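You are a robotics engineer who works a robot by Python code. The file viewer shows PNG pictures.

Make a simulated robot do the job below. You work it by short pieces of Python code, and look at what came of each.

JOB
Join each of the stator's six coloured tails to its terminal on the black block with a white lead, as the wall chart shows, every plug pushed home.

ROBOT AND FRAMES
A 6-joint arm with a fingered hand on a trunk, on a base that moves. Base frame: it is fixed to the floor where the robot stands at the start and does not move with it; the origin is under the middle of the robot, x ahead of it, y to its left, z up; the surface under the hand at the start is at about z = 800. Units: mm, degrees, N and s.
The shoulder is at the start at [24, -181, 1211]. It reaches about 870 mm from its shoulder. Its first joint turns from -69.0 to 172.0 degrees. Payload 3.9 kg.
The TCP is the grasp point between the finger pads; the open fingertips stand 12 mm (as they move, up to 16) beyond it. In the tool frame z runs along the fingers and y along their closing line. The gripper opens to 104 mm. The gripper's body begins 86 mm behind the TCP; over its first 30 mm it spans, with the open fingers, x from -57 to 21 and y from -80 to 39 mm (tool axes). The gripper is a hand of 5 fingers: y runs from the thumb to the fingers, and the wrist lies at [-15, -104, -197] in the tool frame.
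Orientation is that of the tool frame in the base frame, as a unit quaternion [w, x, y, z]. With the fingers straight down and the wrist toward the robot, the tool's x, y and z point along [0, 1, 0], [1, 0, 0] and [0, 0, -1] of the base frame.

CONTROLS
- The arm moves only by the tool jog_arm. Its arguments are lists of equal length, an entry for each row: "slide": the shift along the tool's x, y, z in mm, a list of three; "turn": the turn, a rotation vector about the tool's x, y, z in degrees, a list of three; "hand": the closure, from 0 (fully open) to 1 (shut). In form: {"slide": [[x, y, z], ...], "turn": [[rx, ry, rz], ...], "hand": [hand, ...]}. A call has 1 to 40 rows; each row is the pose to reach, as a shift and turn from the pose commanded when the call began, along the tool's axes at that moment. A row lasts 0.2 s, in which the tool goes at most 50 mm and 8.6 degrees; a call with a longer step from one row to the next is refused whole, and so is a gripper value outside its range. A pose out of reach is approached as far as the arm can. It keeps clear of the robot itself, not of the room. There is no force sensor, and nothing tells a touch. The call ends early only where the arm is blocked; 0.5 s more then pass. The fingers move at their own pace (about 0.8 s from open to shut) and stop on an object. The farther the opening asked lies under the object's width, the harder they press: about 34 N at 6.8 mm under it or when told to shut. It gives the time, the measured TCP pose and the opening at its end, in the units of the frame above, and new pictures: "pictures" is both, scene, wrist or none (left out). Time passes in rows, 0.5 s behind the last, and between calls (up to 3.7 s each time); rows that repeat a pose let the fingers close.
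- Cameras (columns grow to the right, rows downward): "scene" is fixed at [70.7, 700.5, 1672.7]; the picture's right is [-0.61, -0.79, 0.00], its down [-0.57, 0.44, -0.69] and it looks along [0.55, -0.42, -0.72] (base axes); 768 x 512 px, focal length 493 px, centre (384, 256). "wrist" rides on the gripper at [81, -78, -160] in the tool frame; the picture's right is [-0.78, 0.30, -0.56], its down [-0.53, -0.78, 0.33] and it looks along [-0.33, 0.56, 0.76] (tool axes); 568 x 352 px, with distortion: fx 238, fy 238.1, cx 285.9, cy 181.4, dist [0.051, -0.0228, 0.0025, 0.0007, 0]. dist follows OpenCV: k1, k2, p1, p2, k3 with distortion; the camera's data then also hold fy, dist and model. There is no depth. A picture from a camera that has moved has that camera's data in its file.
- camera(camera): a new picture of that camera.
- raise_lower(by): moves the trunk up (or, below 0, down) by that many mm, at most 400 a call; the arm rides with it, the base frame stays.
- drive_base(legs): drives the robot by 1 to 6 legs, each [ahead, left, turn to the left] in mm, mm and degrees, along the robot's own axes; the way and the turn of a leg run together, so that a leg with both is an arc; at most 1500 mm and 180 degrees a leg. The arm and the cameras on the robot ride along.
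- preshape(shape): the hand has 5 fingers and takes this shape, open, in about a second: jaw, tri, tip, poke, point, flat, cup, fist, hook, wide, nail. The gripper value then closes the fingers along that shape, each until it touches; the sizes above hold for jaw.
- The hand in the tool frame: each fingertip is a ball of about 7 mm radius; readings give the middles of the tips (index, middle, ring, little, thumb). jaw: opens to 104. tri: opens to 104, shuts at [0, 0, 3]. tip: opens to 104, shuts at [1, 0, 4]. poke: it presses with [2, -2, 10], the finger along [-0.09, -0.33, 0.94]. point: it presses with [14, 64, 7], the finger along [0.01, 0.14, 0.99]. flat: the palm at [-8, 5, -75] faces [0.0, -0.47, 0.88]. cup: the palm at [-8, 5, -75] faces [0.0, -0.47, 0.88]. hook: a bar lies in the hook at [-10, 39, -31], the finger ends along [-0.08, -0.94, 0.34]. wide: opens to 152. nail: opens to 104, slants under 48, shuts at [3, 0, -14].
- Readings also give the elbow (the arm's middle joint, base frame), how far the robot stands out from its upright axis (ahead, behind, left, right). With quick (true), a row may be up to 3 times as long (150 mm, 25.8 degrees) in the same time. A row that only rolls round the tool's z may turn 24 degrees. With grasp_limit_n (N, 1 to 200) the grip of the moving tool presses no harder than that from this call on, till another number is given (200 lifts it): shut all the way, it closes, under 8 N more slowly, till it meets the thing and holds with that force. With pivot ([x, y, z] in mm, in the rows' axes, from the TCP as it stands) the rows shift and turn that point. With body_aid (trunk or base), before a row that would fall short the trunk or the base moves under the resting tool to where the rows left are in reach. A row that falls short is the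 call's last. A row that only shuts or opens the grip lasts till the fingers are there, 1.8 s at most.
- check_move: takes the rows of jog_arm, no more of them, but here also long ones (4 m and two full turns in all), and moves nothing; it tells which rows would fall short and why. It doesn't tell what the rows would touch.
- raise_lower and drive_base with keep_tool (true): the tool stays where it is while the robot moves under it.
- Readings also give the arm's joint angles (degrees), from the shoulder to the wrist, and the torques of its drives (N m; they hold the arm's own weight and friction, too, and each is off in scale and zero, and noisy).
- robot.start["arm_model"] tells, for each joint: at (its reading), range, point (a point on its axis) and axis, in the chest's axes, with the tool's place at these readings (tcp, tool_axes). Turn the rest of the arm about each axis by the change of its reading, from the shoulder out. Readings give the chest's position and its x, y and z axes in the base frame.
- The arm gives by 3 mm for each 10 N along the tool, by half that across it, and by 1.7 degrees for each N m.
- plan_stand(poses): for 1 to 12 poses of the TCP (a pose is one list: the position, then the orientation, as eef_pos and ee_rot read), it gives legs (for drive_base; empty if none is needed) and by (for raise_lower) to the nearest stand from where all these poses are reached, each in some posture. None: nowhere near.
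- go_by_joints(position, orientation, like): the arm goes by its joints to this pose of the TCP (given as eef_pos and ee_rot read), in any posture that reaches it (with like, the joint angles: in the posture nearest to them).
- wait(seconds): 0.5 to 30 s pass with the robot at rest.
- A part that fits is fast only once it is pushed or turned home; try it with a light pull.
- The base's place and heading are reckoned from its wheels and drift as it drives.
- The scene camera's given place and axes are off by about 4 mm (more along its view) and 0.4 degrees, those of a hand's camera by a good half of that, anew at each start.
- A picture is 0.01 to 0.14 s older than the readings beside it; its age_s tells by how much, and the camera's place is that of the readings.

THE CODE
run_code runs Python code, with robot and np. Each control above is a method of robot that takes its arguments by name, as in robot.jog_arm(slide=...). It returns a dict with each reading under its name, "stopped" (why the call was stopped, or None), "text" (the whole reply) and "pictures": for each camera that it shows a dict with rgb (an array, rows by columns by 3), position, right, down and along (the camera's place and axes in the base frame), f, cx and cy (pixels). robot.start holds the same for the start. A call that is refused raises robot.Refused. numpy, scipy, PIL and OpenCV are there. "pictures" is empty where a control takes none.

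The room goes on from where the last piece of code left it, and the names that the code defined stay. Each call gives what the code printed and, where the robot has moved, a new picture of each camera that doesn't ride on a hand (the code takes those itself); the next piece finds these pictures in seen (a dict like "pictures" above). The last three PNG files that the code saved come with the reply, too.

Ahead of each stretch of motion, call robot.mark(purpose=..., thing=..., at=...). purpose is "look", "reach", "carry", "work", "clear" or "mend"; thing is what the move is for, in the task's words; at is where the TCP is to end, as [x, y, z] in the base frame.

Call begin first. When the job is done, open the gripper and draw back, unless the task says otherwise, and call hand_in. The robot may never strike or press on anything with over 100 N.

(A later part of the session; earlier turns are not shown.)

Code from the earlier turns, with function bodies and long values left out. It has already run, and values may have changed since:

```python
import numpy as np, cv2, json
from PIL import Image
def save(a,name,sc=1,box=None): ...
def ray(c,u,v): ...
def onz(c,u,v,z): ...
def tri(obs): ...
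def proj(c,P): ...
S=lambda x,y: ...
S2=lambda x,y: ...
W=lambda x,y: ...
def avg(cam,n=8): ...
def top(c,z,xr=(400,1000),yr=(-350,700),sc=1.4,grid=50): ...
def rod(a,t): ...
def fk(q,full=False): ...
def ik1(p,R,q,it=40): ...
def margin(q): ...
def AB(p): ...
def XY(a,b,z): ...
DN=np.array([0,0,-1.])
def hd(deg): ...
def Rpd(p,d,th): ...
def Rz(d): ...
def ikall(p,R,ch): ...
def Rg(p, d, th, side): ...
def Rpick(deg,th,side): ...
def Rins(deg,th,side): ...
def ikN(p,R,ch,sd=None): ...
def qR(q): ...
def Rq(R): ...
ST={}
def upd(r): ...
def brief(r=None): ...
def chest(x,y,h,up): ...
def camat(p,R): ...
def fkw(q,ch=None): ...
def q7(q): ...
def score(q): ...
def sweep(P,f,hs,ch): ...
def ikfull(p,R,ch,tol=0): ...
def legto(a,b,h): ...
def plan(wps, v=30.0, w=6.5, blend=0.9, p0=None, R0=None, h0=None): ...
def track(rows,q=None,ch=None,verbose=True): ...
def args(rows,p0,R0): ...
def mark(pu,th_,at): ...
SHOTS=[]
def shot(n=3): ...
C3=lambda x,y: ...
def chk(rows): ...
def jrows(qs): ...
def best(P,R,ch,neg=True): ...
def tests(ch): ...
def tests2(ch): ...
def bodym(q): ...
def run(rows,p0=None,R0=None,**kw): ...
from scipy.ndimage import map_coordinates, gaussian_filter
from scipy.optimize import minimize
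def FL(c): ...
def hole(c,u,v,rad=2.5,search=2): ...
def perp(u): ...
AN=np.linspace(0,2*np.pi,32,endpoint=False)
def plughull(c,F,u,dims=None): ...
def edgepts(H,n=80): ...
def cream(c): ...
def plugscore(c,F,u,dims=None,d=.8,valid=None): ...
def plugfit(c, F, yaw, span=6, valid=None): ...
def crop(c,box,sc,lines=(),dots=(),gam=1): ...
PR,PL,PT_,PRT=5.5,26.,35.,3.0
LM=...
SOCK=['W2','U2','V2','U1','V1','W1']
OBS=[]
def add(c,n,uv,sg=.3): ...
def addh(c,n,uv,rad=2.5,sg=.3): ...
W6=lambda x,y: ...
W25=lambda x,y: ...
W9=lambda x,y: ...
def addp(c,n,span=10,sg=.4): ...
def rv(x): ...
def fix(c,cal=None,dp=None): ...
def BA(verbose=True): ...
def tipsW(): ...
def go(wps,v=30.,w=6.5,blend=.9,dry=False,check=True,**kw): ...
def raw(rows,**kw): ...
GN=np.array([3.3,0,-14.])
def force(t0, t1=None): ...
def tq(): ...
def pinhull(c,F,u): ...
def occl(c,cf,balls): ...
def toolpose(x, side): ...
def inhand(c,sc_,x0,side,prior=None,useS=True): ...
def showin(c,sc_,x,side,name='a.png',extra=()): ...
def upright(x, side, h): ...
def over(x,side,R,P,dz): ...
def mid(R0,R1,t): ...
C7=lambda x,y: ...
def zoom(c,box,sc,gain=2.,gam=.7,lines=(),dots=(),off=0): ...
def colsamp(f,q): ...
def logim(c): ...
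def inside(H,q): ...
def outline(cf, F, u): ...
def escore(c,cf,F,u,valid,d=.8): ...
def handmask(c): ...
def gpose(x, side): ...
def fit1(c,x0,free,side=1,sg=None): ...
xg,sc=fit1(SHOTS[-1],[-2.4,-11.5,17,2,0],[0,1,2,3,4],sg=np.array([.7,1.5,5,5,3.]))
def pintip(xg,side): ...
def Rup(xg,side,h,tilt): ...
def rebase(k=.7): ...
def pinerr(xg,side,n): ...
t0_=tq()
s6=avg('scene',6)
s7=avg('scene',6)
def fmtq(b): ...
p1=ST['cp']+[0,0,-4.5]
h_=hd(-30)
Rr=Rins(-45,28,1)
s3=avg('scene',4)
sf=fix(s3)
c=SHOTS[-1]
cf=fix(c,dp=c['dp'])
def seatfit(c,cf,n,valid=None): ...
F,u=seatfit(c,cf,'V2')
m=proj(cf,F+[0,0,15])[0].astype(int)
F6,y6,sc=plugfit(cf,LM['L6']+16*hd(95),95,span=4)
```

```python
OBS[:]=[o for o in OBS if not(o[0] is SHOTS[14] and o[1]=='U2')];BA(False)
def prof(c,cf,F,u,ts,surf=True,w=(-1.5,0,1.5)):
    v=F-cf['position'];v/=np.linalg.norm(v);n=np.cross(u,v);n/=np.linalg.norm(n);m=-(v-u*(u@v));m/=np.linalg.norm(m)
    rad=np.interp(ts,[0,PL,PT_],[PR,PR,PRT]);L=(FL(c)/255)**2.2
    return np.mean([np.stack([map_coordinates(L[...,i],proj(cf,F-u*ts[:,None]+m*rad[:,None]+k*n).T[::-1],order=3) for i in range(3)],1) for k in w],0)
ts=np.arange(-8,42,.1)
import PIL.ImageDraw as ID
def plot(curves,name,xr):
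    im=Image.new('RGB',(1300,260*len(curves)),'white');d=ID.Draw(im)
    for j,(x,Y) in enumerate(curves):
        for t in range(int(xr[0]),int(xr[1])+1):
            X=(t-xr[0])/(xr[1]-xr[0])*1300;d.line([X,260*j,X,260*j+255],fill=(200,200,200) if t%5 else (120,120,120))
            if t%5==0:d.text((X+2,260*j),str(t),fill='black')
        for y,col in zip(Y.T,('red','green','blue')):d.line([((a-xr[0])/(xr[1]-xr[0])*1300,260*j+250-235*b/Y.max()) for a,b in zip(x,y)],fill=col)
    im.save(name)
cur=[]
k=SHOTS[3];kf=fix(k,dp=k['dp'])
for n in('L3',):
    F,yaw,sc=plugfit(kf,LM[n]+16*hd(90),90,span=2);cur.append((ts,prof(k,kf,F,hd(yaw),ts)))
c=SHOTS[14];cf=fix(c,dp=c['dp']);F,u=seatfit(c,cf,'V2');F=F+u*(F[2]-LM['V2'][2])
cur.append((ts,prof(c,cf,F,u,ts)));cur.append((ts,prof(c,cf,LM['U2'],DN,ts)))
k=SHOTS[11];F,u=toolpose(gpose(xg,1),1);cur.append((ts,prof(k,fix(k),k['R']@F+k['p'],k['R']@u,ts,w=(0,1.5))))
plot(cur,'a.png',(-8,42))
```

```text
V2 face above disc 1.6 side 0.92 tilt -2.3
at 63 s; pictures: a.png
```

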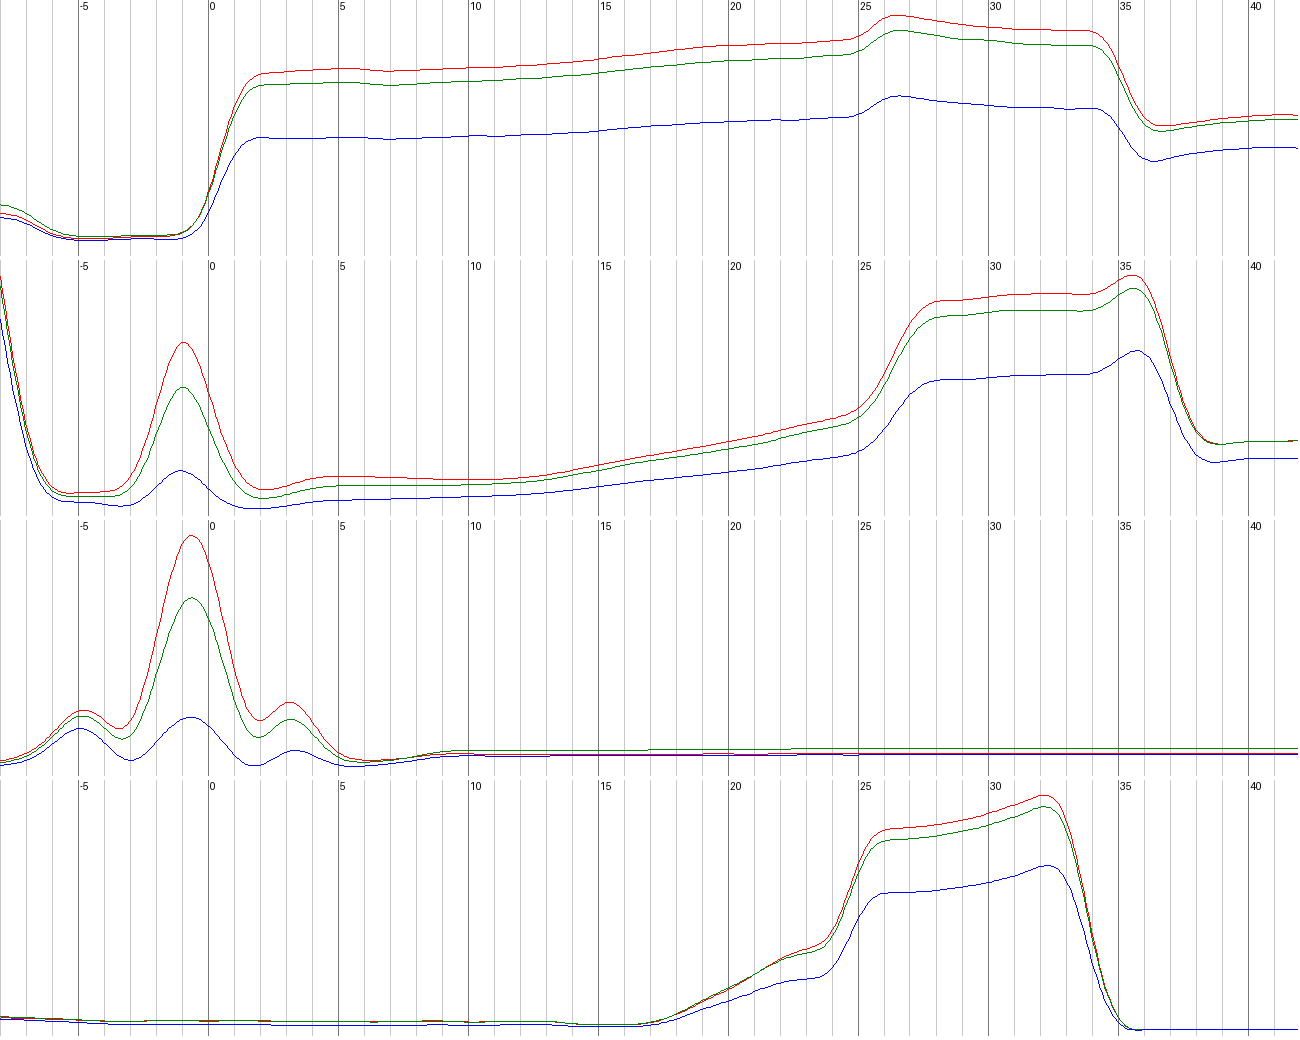

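```python
PL=25.
rebase(.4)
def pickpose(F,yaw,side,th,grip=17.,z=806.3,yoff=0.):
    R=Rpick(yaw,th,side);G=np.array(F,float)-grip*hd(yaw);G[2]=z;return G-R@(GN+[0,yoff,0]),R
F2=LM['L2']+16*hd(90)
for th in(10,18):
    Pg,Rg_=pickpose(F2,90,1,th,18,yoff=1.5)
    _=go([(XY(640,370,960),mid(ST['cR'],Rg_,.55),.8),(Pg+[0,0,55],Rg_,.835),(Pg,None,None,12)],dry=True)
```

```text
rows 21 err 0 maxstep 5.4 margin [ 83.5  14.7  59.6 113.6  38.7 117.5] min|q6| 54.0 minq4 64.0 end [ 17.5  -7.4  76.  -29.7 -61.2  54.5]
every row is in reach
fingertips at the last pose, as now bent (base frame): [[457.0, 521.0, 805.0], [438.0, 500.0, 836.0], [439.0, 482.0, 841.0], [440.0, 470.0, 846.0], [418.0, 513.0, 806.0]]
rows 22 err 0 maxstep 5.3 margin [ 80.4  16.7  55.5 113.7  39.3 116.1] min|q6| 54.0 minq4 64.0 end [ 14.4  -5.6  79.8 -23.1 -56.4  55.9]
every row is in reach
fingertips at the last pose, as now bent (base frame): [[457.0, 521.0, 805.0], [439.0, 496.0, 833.0], [440.0, 478.0, 835.0], [441.0, 465.0, 839.0], [418.0, 513.0, 806.0]]
at 63 s; pictures: scene
```

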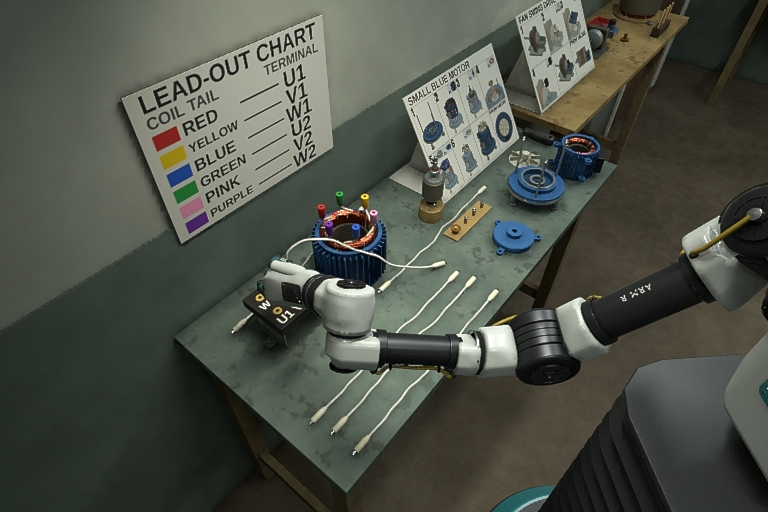

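```python
Pg,Rg_=pickpose(F2,90,1,12,18,yoff=1.5)
mark('reach','left plug of the second white lead',Pg)
go([(XY(640,370,960),mid(ST['cR'],Rg_,.55),.8),(Pg+[0,0,55],Rg_,.83),(Pg+[0,0,14],None,None,15)],grasp_limit_n=5)
c=shot();cf=fix(c);ZP=808.
F2,yaw,sc=plugfit(cf,F2,90,span=2);print(AB(F2),yaw,sc)
save(zoom(c,(220,160,350,290),8,1.3,.8,[plughull(cf,F2,hd(yaw))],proj(cf,tipsW())),'a.png')
```

```text
rows 19 err 0 maxstep 5.5 margin [ 82.8  15.2  58.6 113.7  38.9 118.6] min|q6| 54.0 minq4 64.0 end [ 16.8  -7.3  79.6 -27.6 -62.5  53.4]
t 68.1 stopped None pos [437.0, 517.5, 805.1] AB [542.9 405.  805.1] gap 18.8 tips [3.2, 17.1, -14.8] [2.1, -17.4, -14.5] 
  q [17.1, -7.6, 0.0, 79.3, -28.3, -62.5, 53.5] tq [11.76, 0.79, 0.92, 6.77, -1.14, 0.83, 0.0] chest [-58.3, 152.3, 1280.4]
  miss [ 0.3  0.9 -0.8] [-0.3 -0.   0.1]
[544.  422.3 808. ] 89.71727609403008 29.26022
at 68 s; pictures: scene, a.png
```

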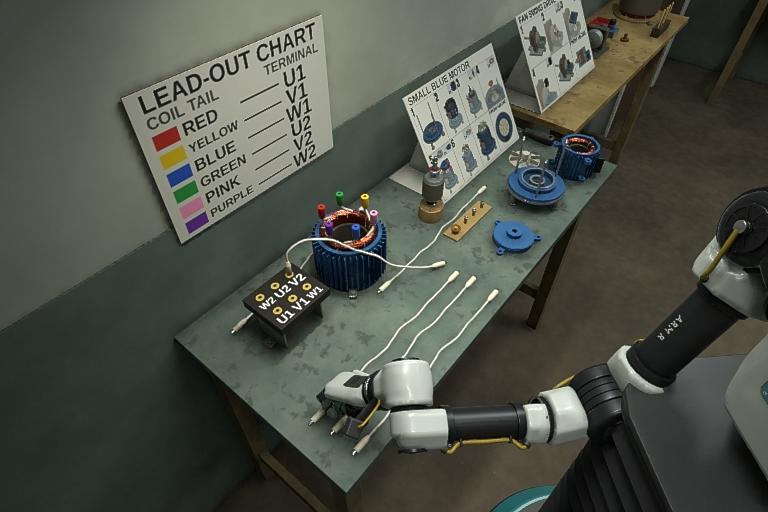

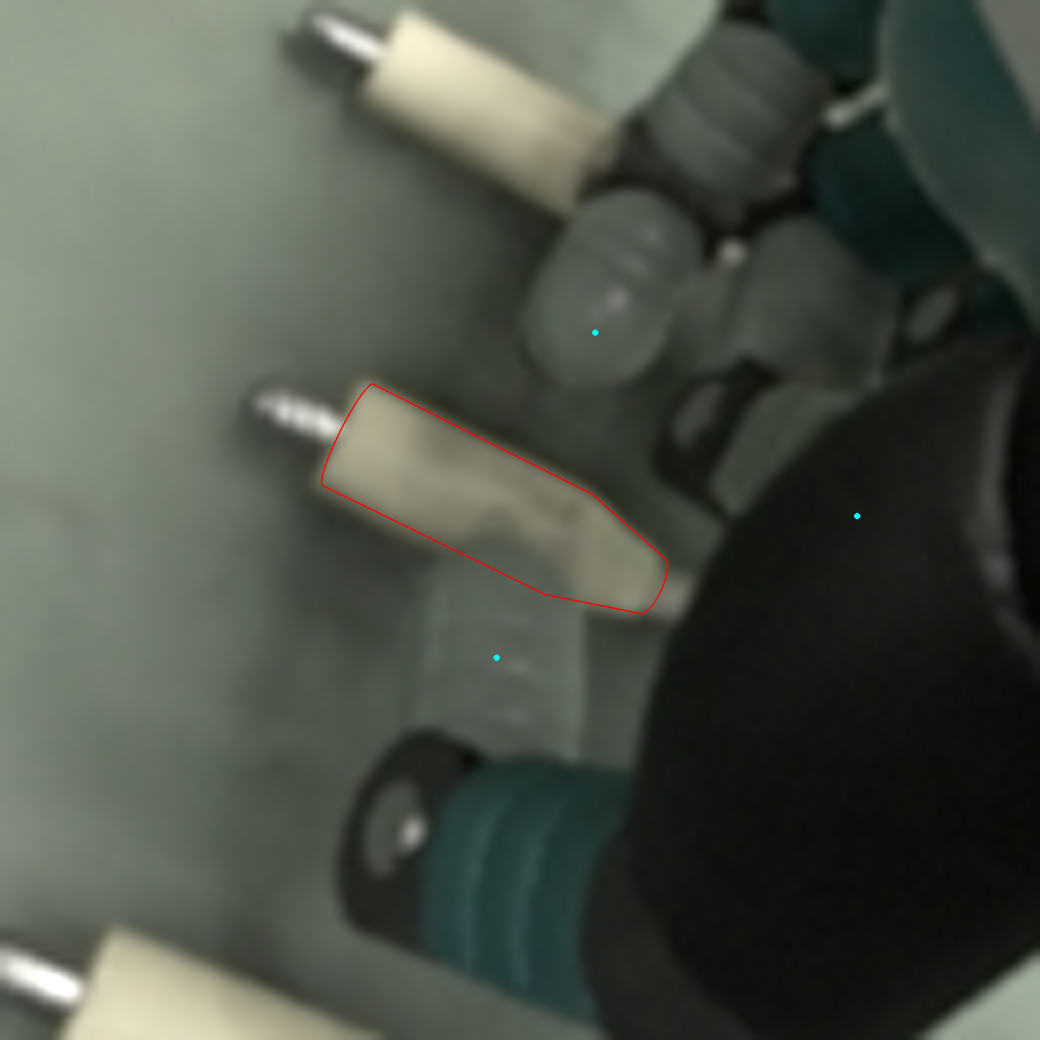

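```python
def descend(Pg,Rg_,hand):
    t0=tq();d=Pg-ST['p'];p0=ST['cp'].copy();dR=Rg_@ST['R'].T;R1=dR@ST['cR']
    n=max(3,int(np.ceil(abs(d[2])/5)));lat=np.array([d[0],d[1],0])
    raw([(p0+lat*min(1,2*(i+1)/n)+[0,0,d[2]*(1-(1-(i+1)/n)**1.4)],R1,hand) for i in range(n)]);f=force(t0);print('F',f,'G',AB(ST['p']+ST['R']@GN));return f
def shutlift(hs=(5,13,21,29,36)):
    p1=ST['cp'].copy();raw([(p1,None,1.)],grasp_limit_n=5);k=shot(2)
    raw([(p1+[0,0,z],None,1.) for z in hs]);return k
Pg,Rg_=pickpose(F2,90,1,12,17.5,z=806.,yoff=1.5)
f=descend(Pg,Rg_,.83)
c=shot(2);im0=zoom(c,(230,150,340,280),5,1.3,.8)
if f[2]>1.5 and (ST['p']+ST['R']@GN)[2]<809.2:
    mark('carry','white lead plug to terminal U2',LM['U2']+[0,0,30])
    k=shutlift();c=shot(4)
    save(np.hstack([im0,zoom(k,(230,150,340,280),5,1.3,.8),zoom(c,(230,150,340,280),5,1.3,.8)]),'a.png')
else: save(im0,'a.png')
```

```text
t 69.2 stopped None pos [436.4, 517.4, 793.1] AB [542.3 405.  793.1] gap 19.0 tips [3.2, 17.1, -14.8] [2.9, -16.4, -15.0] 
  q [16.3, -7.1, 0.0, 77.8, -28.0, -60.1, 54.8] tq [9.57, 0.92, 0.39, 5.87, -0.77, 0.42, -0.08] chest [-58.7, 152.1, 1280.4]
  miss [-0.   1.4  0.7] [ 0.1 -0.  -0. ]
F [0.8 0.4 2.7] G [542.3 405.2 807.5]
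t 70.6 stopped None pos [436.9, 517.2, 792.6] AB [542.8 404.7 792.6] gap 8.7 tips [3.4, 11.0, -13.7] [3.2, -12.3, -16.0] 
  q [16.4, -7.1, 0.0, 77.7, -28.0, -60.0, 54.9] tq [8.9, 0.14, 0.79, 6.1, -0.72, 0.43, -0.11] chest [-58.6, 152.0, 1280.4]
  miss [0.5 1.2 0.2] [ 0.  -0.1 -0. ]
t 72.1 stopped None pos [437.4, 518.1, 827.8] AB [543.4 405.5 827.8] gap 7.4 tips [3.4, 9.6, -13.3] [2.9, -13.1, -15.6] 
  q [17.2, -7.8, 0.0, 83.5, -27.2, -65.9, 51.6] tq [11.49, 0.36, 0.2, 6.84, -1.04, 0.8, -0.03] chest [-58.3, 152.3, 1280.4]
  miss [ 1.   2.1 -0.6] [0.  0.  0.1]
at 72 s; pictures: scene, a.png
```

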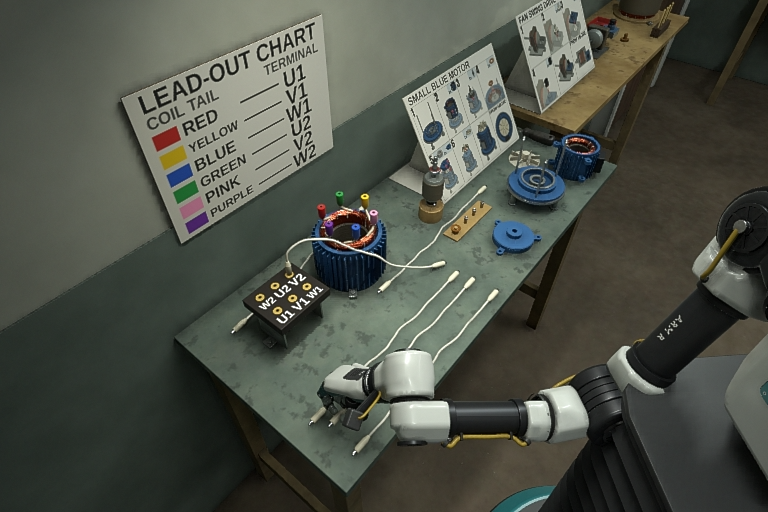

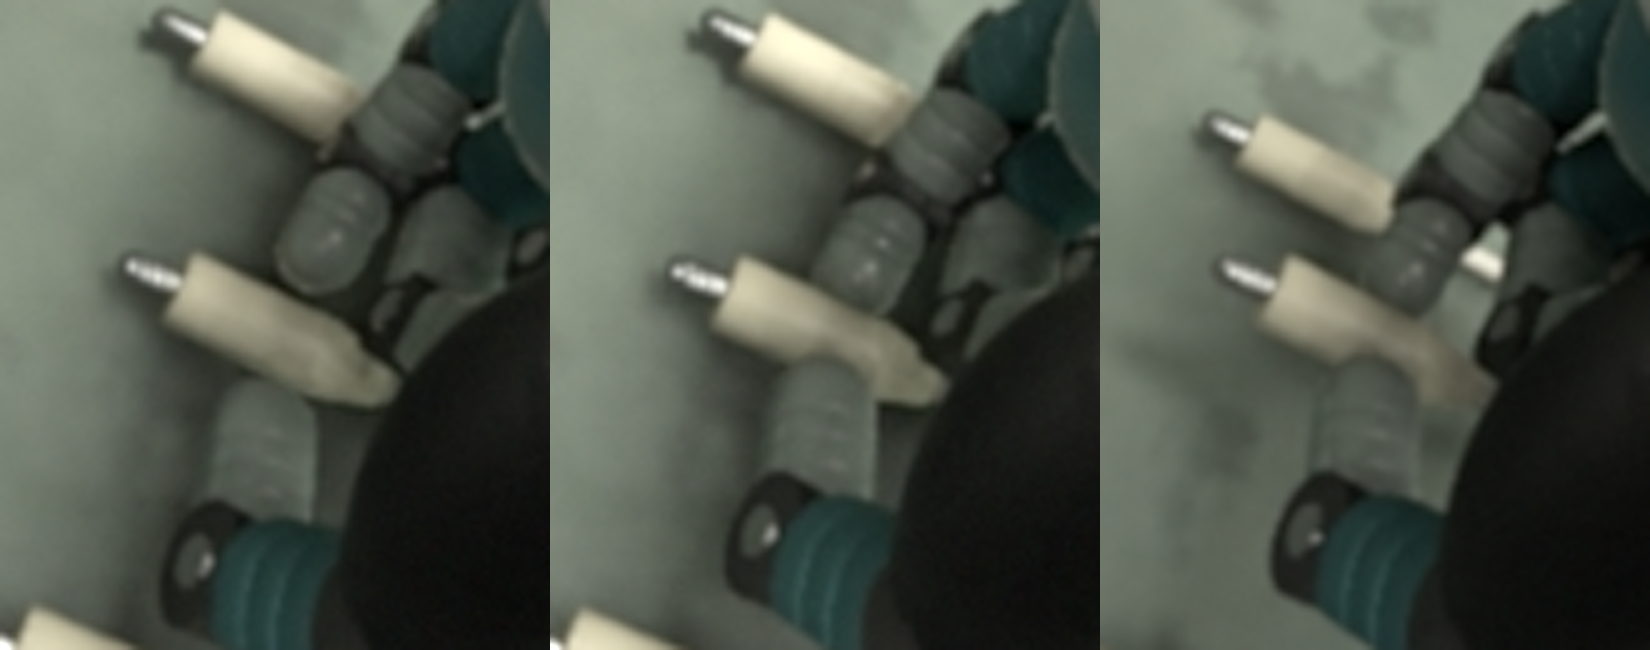

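```python
rebase(.5)
xgV2=xg.copy()
xg=np.array([-1.,-8.5,16.5,1.,0.])
Ri=Rup(xg,1,-32,4);Pi=LM['U2']+[0,0,38]-Ri@pintip(xg,1);R0=ST['cR']
mark('carry','white lead plug to terminal U2',Pi-[0,0,38])
wps=[(XY(556,440,920),mid(R0,Ri,.12),1.),(XY(580,470,995),mid(R0,Ri,.25),1.),(XY(730,375,985),mid(R0,Ri,.75),1.),(Pi,Ri,1.,18)]
go(wps,v=26,w=5.5,grasp_limit_n=14)
c=shot(8);save(c['rgb'],'b.png',2)
save(np.hstack([zoom(SHOTS[11],(245,170,325,260),9,1.8,.7),zoom(c,(245,170,325,260),9,1.8,.7)]),'a.png')
```

```text
rows 27 err 0 maxstep 7.1 margin [ 83.5   7.2  32.6  65.2  37.4 120.5] min|q6| 27.0 minq4 35.0 end [ 39.6  16.   34.6 -98.8 -27.3  28.9]
would fall short: row 4, 5, 6, 7, 8, 9 (row 4: the arm would meet the robot's body; short by 20.0 mm and 3.0 degrees; another posture of the arm reaches the last pose; with body_aid the robot looks for a place from which the rows are in reach)
fingertips at the last pose, as now bent (base frame): [[726.0, 491.0, 965.0], [683.0, 491.0, 980.0], [678.0, 490.0, 997.0], [673.0, 491.0, 1010.0], [716.0, 470.0, 965.0]]
Traceback (most recent call last):
  File "code59", line 8, in <module>
    go(wps,v=26,w=5.5,grasp_limit_n=14)
    ~~^^^^^^^^^^^^^^^^^^^^^^^^^^^^^^^^^
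  File "code29", line 15, in go
    if short or not ok:raise RuntimeError('path not ok')
                       ^^^^^^^^^^^^^^^^^^^^^^^^^^^^^^^^^
RuntimeError: path not ok
at 72 s; pictures: scene
```

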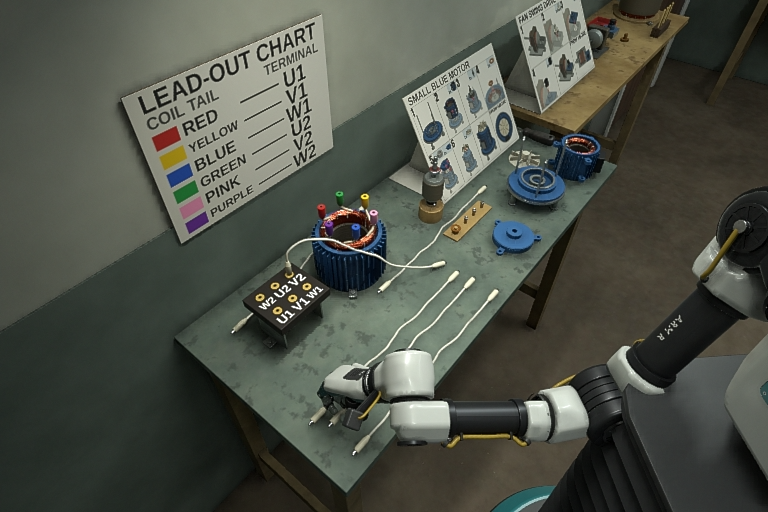

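```python
def track(rows,q=None,ch=None,verbose=True):
    q=ST['q'] if q is None else q;ch=ch or ST['ch'];Q=[];bad=0;jump=0
    for p,R,h in rows:
        q2,e=ik1(ch[1].T@(p-ch[0]),ch[1].T@R,q,30);bad=max(bad,e);jump=max(jump,np.abs(q2-q).max());q=q2;Q.append(q)
    Q=np.array(Q);m=np.array([margin(q) for q in Q]).min(0);bm=[bodym(q) for q in Q]
    if verbose:print('rows',len(rows),'err',round(bad,1),'maxstep',round(jump,1),'margin',m.min().round(),'body',round(min(bm),1),int(np.argmin(bm)),'min|q6|',np.abs(Q[:,4]).min().round(),'minq4',Q[:,2].min().round(),'end',Q[-1])
    return Q,bad<1 and m.min()>0 and jump<25
def allq(P,R,ch): return [np.round(q).astype(int).tolist() for q in ikfull(P,R,ch) if q[4]<0 and margin(q).min()>0]
for up in(65,15,-35):
    ch=chest(-49.4,173.8,56.9,up);print('up',up,ch[0])
    for n,hs in[('U2',(-40,-25)),('W2',(-40,-25,-10)),('U1',(-30,-10)),('V1',(-20,10)),('W1',(0,20))]:
        print('  ',n,[allq(LM[n]+[0,0,-13]-Rup(xg,1,h,4)@pintip(xg,1),Rup(xg,1,h,4),ch) for h in hs])
wps=[(XY(565,435,920),Rpick(98,22,1),1.),(XY(600,475,1000),Rpick(92,35,1),1.),(XY(730,385,990),mid(Rpick(92,35,1),Ri,.65),1.),(Pi,Ri,1.,18)]
_=go(wps,v=26,w=5.5,dry=True)
```

```text
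up 65 [ -59.5  156.5 1278.1]
   U2 [[], [[39, 20, 28, -126, -22, 59]]]
   W2 [[], [], []]
   U1 [[[35, 11, 36, -107, -31, 36]], [[27, 22, 50, -139, -8, 73]]]
   V1 [[[25, 19, 50, -107, -18, 41]], [[19, 29, 74, 85, -13, -145]]]
   W1 [[[15, 23, 73, 24, -2, -89]], []]
up 15 [ -56.5  161.1 1227.3]
   U2 [[[45, 14, 29, -97, -36, 27]], [[36, 19, 44, -95, -19, 27]]]
   W2 [[], [[42, 16, 36, -105, -21, 33]], [[36, 26, 49, -156, 0, 91]]]
   U1 [[[33, 10, 50, -88, -31, 13]], [[26, 19, 59, -90, -8, 21]]]
   V1 [[[24, 17, 62, -77, -19, 8]], [[18, 29, 83, 56, -15, -114]]]
   W1 [[[14, 26, 80, 6, -7, -67]], [[15, 44, 80, 110, -22, -154]]]
up -35 [ -53.5  165.6 1176.4]
   U2 [[[43, 13, 44, -81, -37, 7]], [[36, 17, 56, -67, -22, -4]]]
   W2 [[[50, 10, 34, -89, -39, 14]], [[41, 14, 49, -77, -22, 3]], [[36, 17, 57, -48, -8, -24]]]
   U1 [[[34, 9, 62, -72, -33, -7]], [[27, 14, 74, -36, -17, -38]]]
   V1 [[[25, 16, 74, -52, -25, -21]], [[18, 31, 90, 41, -19, -97]]]
   W1 [[[15, 30, 89, 5, -15, -63]], [[13, 48, 90, 94, -19, -132]]]
rows 34 err 0 maxstep 9.4 margin 15.0 body 0.5 0 min|q6| 27.0 minq4 35.0 end [ 39.6  16.   34.6 -98.8 -27.3  28.9]
every row is in reach
fingertips at the last pose, as now bent (base frame): [[726.0, 491.0, 965.0], [683.0, 491.0, 980.0], [678.0, 490.0, 997.0], [673.0, 491.0, 1010.0], [716.0, 470.0, 965.0]]
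at 72 s; pictures: scene
```

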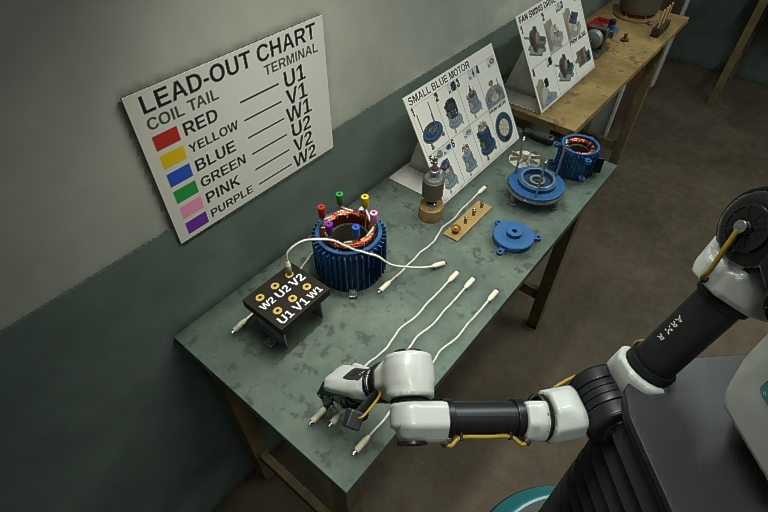

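```python
r=upd(robot.raise_lower(by=-85,keep_tool=True));brief();print(r['trunk travel left (down, up)'],r['elbow'],r['robot x, y, heading'])
ST['cp']=ST['p'].copy();ST['cR']=ST['R'].copy()
Ri=Rup(xg,1,-32,4);Pi=LM['U2']+[0,0,48]-Ri@pintip(xg,1)
wps=[(XY(560,435,920),Rpick(92,22,1),1.),(XY(590,475,1000),Rpick(85,38,1),1.),(XY(730,385,995),mid(Rpick(85,38,1),Ri,.65),1.),(Pi,Ri,1.,18)]
go(wps,v=26,w=6,grasp_limit_n=14)
c=shot(8);save(c['rgb'],'b.png',2)
save(np.hstack([zoom(SHOTS[11],(245,170,325,260),9,1.8,.7),zoom(c,(245,170,325,260),9,1.8,.7)]),'a.png')
```

```text
t 74.1 stopped None pos [437.3, 519.3, 829.0] AB [543.6 406.7 829. ] gap 7.4 tips [3.4, 9.6, -13.3] [2.8, -12.9, -14.6] 
  q [22.8, -9.8, 0.0, 98.4, -27.0, -81.6, 43.7] tq [10.68, 0.42, 0.51, 6.13, -0.85, 0.97, 0.01] chest [-50.9, 164.5, 1192.8]
[-297.0, 160.0] [146.8, 241.2, 890.7] [-49.4, 173.8, 56.9]
rows 33 err 0 maxstep 4.8 margin 13.0 body 0.9 0 min|q6| 33.0 minq4 60.0 end [ 39.5  14.7  59.5 -61.3 -32.9 -14.3]
t 81.3 stopped None pos [735.5, 475.7, 975.5] AB [824.2 296.6 975.5] gap 7.4 tips [2.8, 9.9, -13.7] [3.7, -12.3, -15.0] 
  q [38.8, 14.7, 0.0, 61.1, -60.4, -33.5, -15.5] tq [15.35, 6.34, 0.58, 7.26, -0.57, 0.5, 0.02] chest [-48.8, 164.1, 1192.0]
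  miss [-0.3 -1.1 -1.5] [-0.1 -0.1 -0.1]
at 81 s; pictures: scene, b.png, a.png
```

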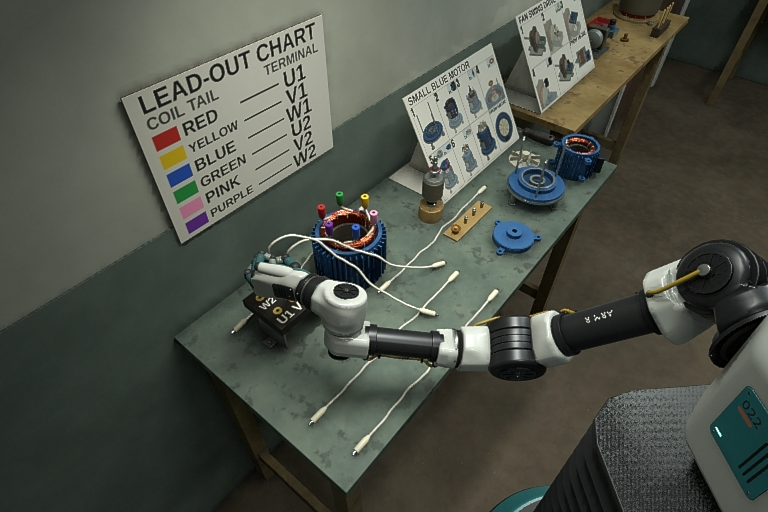

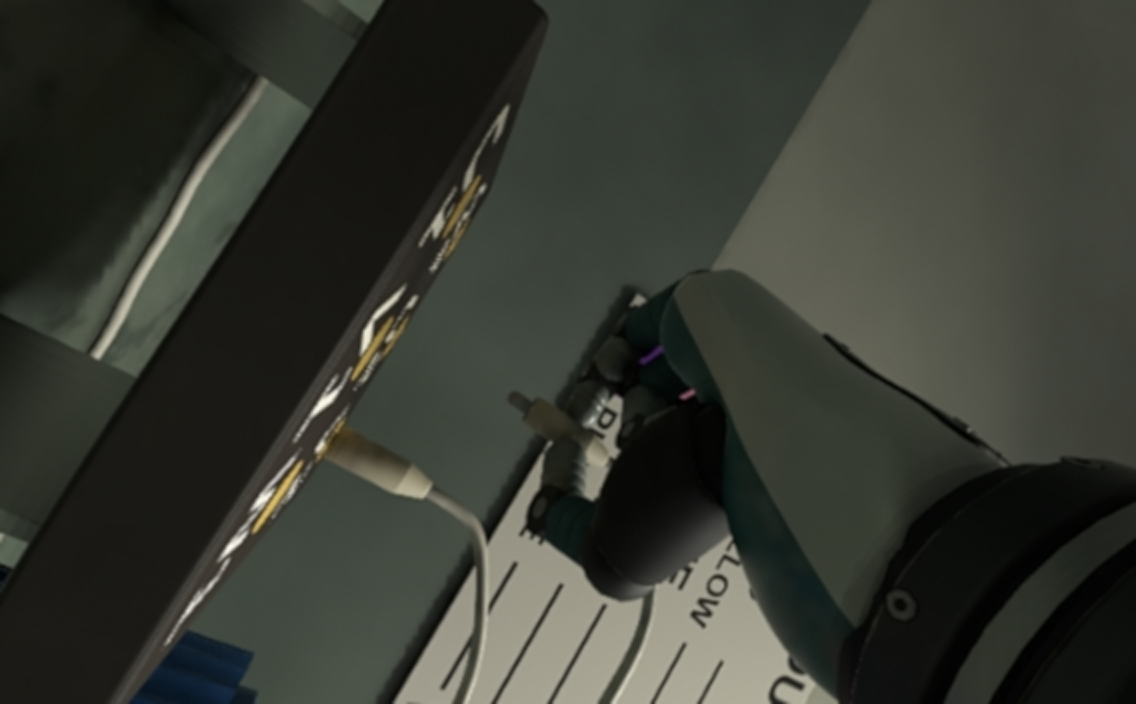

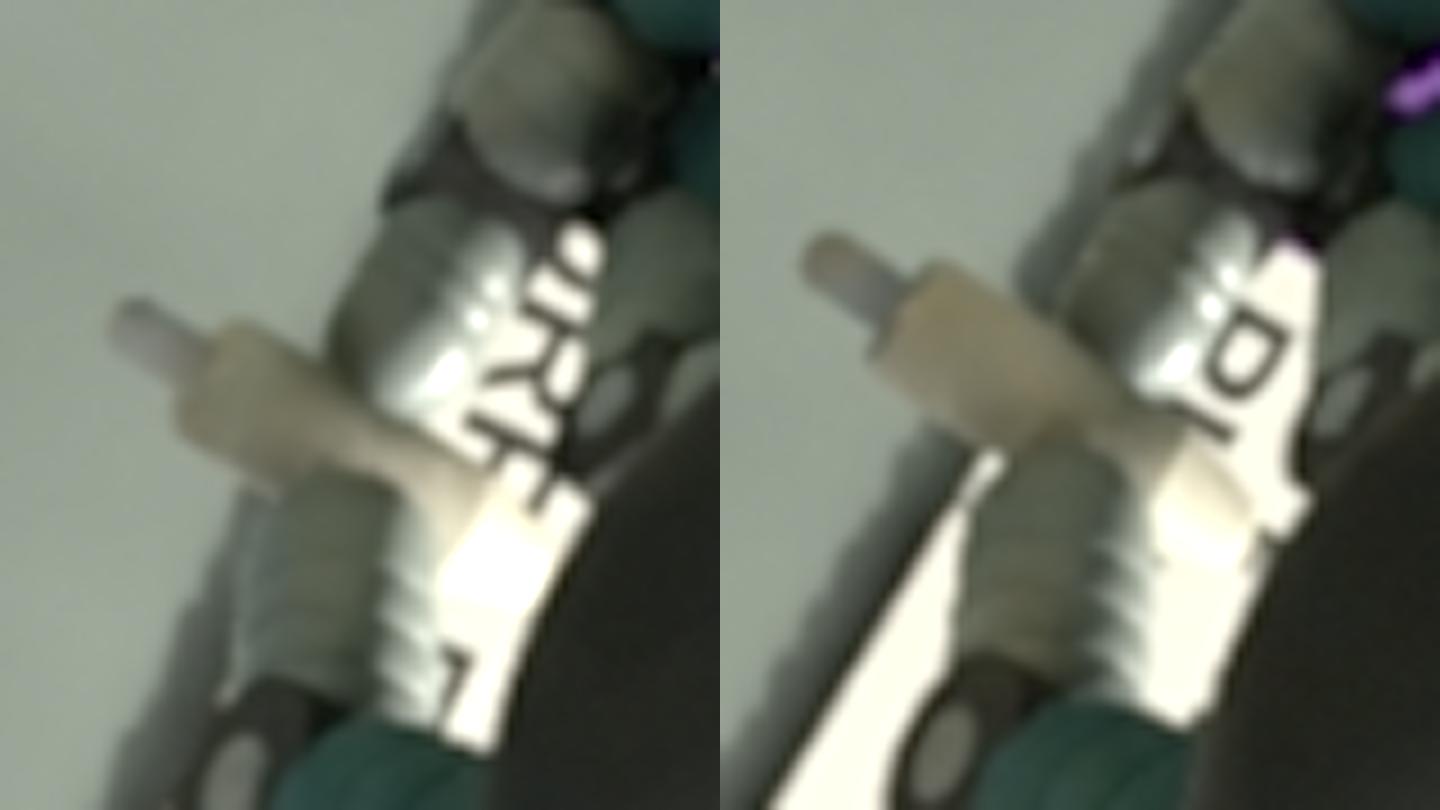

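```python
c=SHOTS[-1];c8=avg('wrist',16);c['rgb']=c8['rgb'];c['fl']=c8['fl'];c.pop('lg',None);cf=fix(c)
PL=25.
for t in(-20,-15,-10,-5,0,5,10):
    x,sc=fit1(c,[-1.3,-11,19,t,5+t*.55],[1,2,4]);print(x,round(sc,1),pintip(x,1))
print()
for t in(-10,-5,0,5,10):
    x,sc=fit1(SHOTS[11],[-1.2,-9,16,t,t*.55],[1,2,4]);print(x,round(sc,1),pintip(x,1))
save(np.hstack([zoom(SHOTS[11],(252,197,287,232),20,2.6,1.,off=25),zoom(c,(250,190,285,225),20,2.6,1.,off=25)]),'a.png')
ring=lambda n,r_,dz:proj(cf,[LM[n]+r_*np.array([np.cos(t),np.sin(t),0])-[0,0,dz] for t in AN])
save(zoom(c,(115,80,255,275),6,1.6,.7,[ring(n,9,1.) for n in SOCK]+[plughull(cf,LM['V2']+[0,0,1.],DN)]),'b.png')
```

```text
[ -1.3 -16.9  28.  -20.   -8.9] 55.8 [ 38.3  -7.2 -29.8]
[ -1.3 -17.9  26.  -15.   -7.3] 57.4 [ 37.5  -5.9 -27.1]
[ -1.3 -18.2  24.5 -10.   -5.2] 58.8 [ 36.9  -4.4 -24.2]
[ -1.3 -17.9  23.3  -5.   -2. ] 60.2 [ 36.2  -2.5 -20.8]
[ -1.3 -17.7  22.4   0.    1.1] 60.8 [ 35.4  -0.7 -17.7]
[ -1.3 -17.6  22.1   5.    3.7] 60.6 [ 35.    0.8 -14.9]
[ -1.3 -17.5  22.1  10.    6.7] 59.6 [ 34.4   2.4 -11.9]

[ -1.2  -9.5  18.2 -10.   -6.1] 51.4 [ 30.6  -4.2 -14.4]
[-1.2 -9.3 16.8 -5.  -3.2] 52.5 [ 29.7  -2.7 -11.6]
[-1.2 -9.2 16.3  0.  -0.7] 53.5 [29.3 -1.5 -9.2]
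[-1.2 -9.1 15.6  5.   2.2] 54.0 [28.5 -0.2 -6.9]
[-1.2 -9.1 15.7 10.   4.7] 53.6 [28.2  0.9 -4.6]
at 81 s; pictures: a.png, b.png
```

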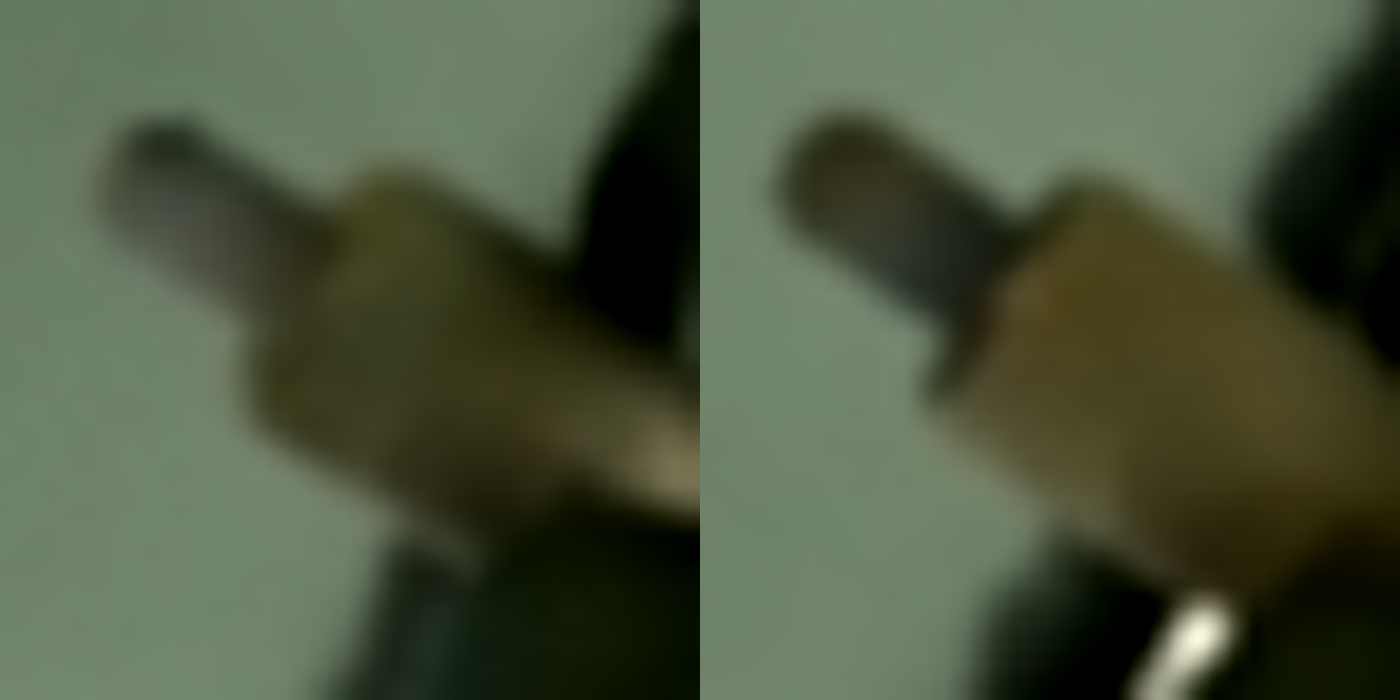

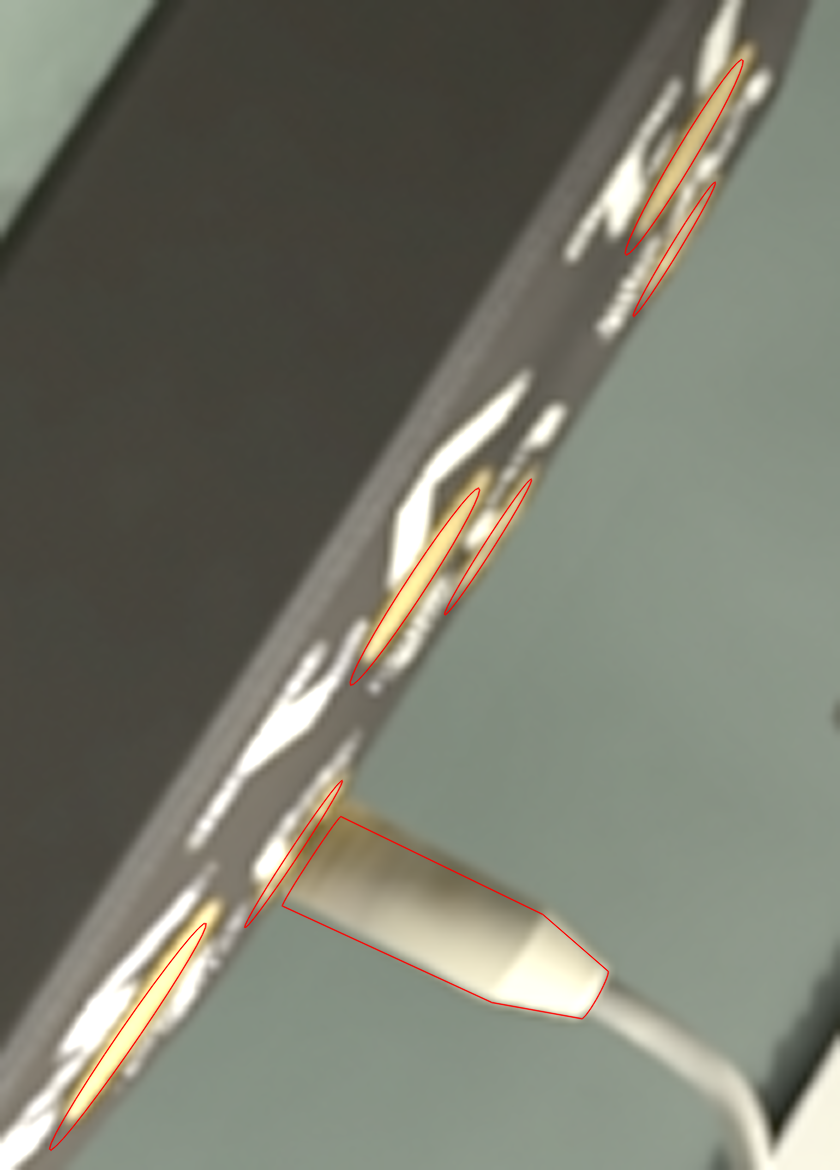

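```python
def yel(c):
    L=(FL(c)/255)**2.2;return np.clip(L[...,0]-1.35*L[...,2],0,None)
def ringimg(cf,n,box,K=6,sg=.75):
    im=np.zeros(((box[3]-box[1])*K,(box[2]-box[0])*K),np.float32)
    cir=lambda r_,dz:proj(cf,LM[n]+r_*np.stack([np.cos(AN),np.sin(AN),0*AN],1)-[0,0,dz])
    T=lambda p:np.round(((p-box[:2]+.5)*K-.5)*16).astype(np.int32)
    cv2.fillConvexPoly(im,T(cv2.convexHull(np.vstack([cir(9,.7),cir(9,1.3)]).astype(np.float32))[:,0]),1.,cv2.LINE_8,4)
    cv2.fillConvexPoly(im,T(cv2.convexHull(np.vstack([cir(3,-.2),cir(3,.7)]).astype(np.float32))[:,0]),0.,cv2.LINE_8,4)
    return gaussian_filter(cv2.resize(im,None,fx=1/K,fy=1/K,interpolation=cv2.INTER_AREA),sg)
def regblock(c,names,sg=1.5):
    Y=yel(c);cf=fix(c);B={}
    for n in names:
        uv=proj(cf,LM[n]+12*np.stack([np.cos(AN),np.sin(AN),0*AN],1));b=np.r_[np.floor(uv.min(0))-4,np.ceil(uv.max(0))+5].astype(int)
        if b[0]>=0 and b[1]>=0 and b[2]<=568 and b[3]<=352:B[n]=b
    def f(d):
        k=fix(c,dp=np.r_[d,0,0,0]);s_=0
        for n,b in B.items():
            m=ringimg(k,n,b);y=Y[b[1]:b[3],b[0]:b[2]];s_+=(m*y).sum()/np.sqrt((m*m).sum()*(y*y).sum()+1e-12)
        return -60*s_+.5*((d/sg)**2).sum()
    r=minimize(f,np.zeros(3),method='Nelder-Mead',options=dict(initial_simplex=np.vstack([np.zeros(3),np.eye(3)*1.2]),xatol=.03,fatol=.01));print('camera shift (a,b,z)',np.round(AB(r.x),2).tolist(),'corr',round(-r.fun/60/len(B),3),list(B));return r.x
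for k in(SHOTS[2],SHOTS[3],SHOTS[10],SHOTS[11]):regblock(k,SOCK)
regblock(SHOTS[14],['W2','U2','U1','V1','W1'])
c=SHOTS[-1];dreg=regblock(c,['W2','U2','U1','V1','W1'])
xg,sc=fit1(c,[1.2,-12.7,20,-.5,.5],[0,1,2,3,4],sg=np.array([.5,1.,5,1.5,2.]));print(xg,sc,pintip(xg,1))
print(pinerr(xg,1,'U2'))
```

```text
camera shift (a,b,z) [-0.84, -0.18, -0.21] corr 0.981 ['W2', 'U2', 'V2', 'U1', 'V1', 'W1']
camera shift (a,b,z) [0.07, 0.22, 0.03] corr 0.965 ['U2', 'V2', 'U1', 'V1', 'W1']
camera shift (a,b,z) [-0.68, -0.11, 0.22] corr 0.907 ['W2', 'U2', 'V2', 'U1', 'V1', 'W1']
camera shift (a,b,z) [-0.66, -0.21, 0.21] corr 0.901 ['W2', 'U2', 'V2', 'U1', 'V1', 'W1']
camera shift (a,b,z) [-0.15, -0.32, 0.28] corr 0.972 ['W2', 'U2', 'U1', 'V1', 'W1']
camera shift (a,b,z) [-1.65, -1.68, 0.04] corr 0.68 ['W2', 'U2', 'U1', 'V1', 'W1']
[  1.4 -13.1  21.1  -0.2   0.5] 60.53588426338412 [ 34.1   1.6 -13.2]
[-3.8  4.1 42.4]
at 81 s; pictures: none, as the robot has not moved
```

```python
BIAS=XY(-1.0,-1.6,0)
def pinerr(xg,side,n): return AB(ST['p']+BIAS+ST['R']@pintip(xg,side)-LM[n])
def toabove(n,xg,side,h,tilt,dz=2.5):
    rebase(.5);Ri=Rup(xg,side,h,tilt);Pi=LM[n]-BIAS+[0,0,dz]-Ri@pintip(xg,side)
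    go([(Pi+[0,0,12],Ri,1.,15),(Pi,None,1.,6)],w=4);e=pinerr(xg,side,n);print('pin',e);return e
def push(n,xg,side,zs,lat=(0,0),**kw):
    p1=ST['cp']+XY(lat[0],lat[1],0);raw([(p1+[0,0,-z],None,1.) for z in zs],**kw);e=pinerr(xg,side,n);f=force(ST['t0']);print('pin',e,'F',f);return e,f
e=toabove('U2',xg,1,-32,2.5);ST['t0']=tq()
mark('work','press the plug into terminal U2',ST['p']-[0,0,14])
e,f=push('U2',xg,1,e[2]+np.array([-1.5,1,3.5,6,8]),-.7*e[:2],grasp_limit_n=18)
```

```text
rows 7 err 0 maxstep 6.3 margin 38.0 body 29.3 0 min|q6| 29.0 minq4 52.0 end [ 38.2  15.8  51.6 -78.1 -29.2   3.4]
t 83.7 stopped None pos [739.3, 474.7, 938.0] AB [827.7 294.8 938. ] gap 6.6 tips [4.1, 10.3, -13.0] [2.7, -12.0, -14.9] 
  q [37.6, 16.0, 0.0, 52.9, -77.0, -29.4, 2.3] tq [15.41, 6.1, 0.99, 7.24, -0.14, 0.13, -0.15] chest [-48.8, 163.9, 1192.0]
  miss [-0.1 -0.4  1.7] [ 0.1 -0.   0. ]
pin [-0.1 -0.3  4.2]
t 85.3 stopped None pos [739.4, 475.5, 930.2] AB [827.9 295.5 930.2] gap 6.5 tips [3.1, 8.6, -14.2] [1.7, -11.2, -15.6] 
  q [38.0, 16.1, 0.0, 50.5, -80.7, -28.8, 6.7] tq [9.95, 5.53, 0.63, 3.09, 0.92, 0.08, 0.18] chest [-51.0, 164.8, 1193.7]
  miss [-0.   0.2  6.1] [ 0.2 -0.   0.1]
pin [ 0.1  0.5 -3.6] F [-2.   1.3  8.2]
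at 85 s; pictures: scene
```

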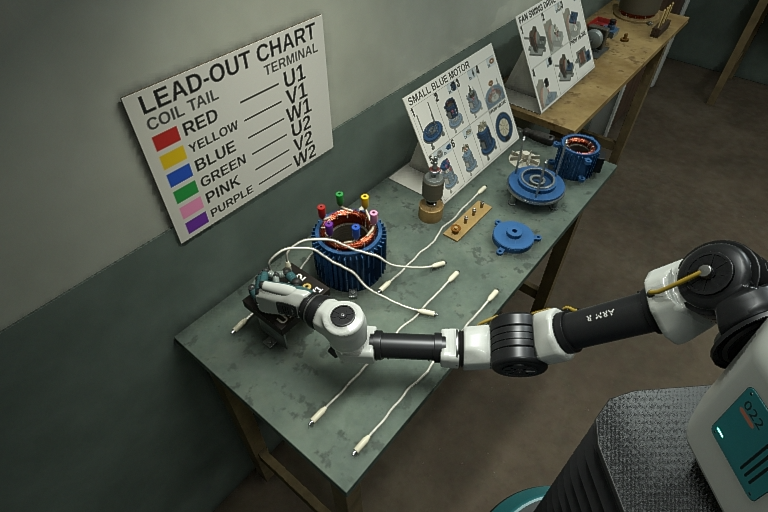

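```python
c=shot(8);s3=avg('scene',6);sf=fix(s3);cf=fix(c)
F,u=toolpose(gpose(xg,1),1);F=ST['R']@F+ST['p'];u=ST['R']@u
save(np.hstack([zoom(SHOTS[-2],(255,180,335,270),9,1.3,.8,[plughull(fix(SHOTS[-2]),SHOTS[-2]['R']@toolpose(gpose(xg,1),1)[0]+SHOTS[-2]['p'],SHOTS[-2]['R']@toolpose(gpose(xg,1),1)[1])]),zoom(c,(255,180,335,270),9,1.3,.8,[plughull(cf,F,u)])]),'a.png')
save(zoom(s3,(240,240,320,320),12,1.1,.8,[plughull(sf,F+BIAS,u),plughull(sf,LM['V2']+[0,0,.5],DN)]),'b.png')
save(c['rgb'],'c.png',2)
```

```text
at 85 s; pictures: a.png, b.png, c.png
```

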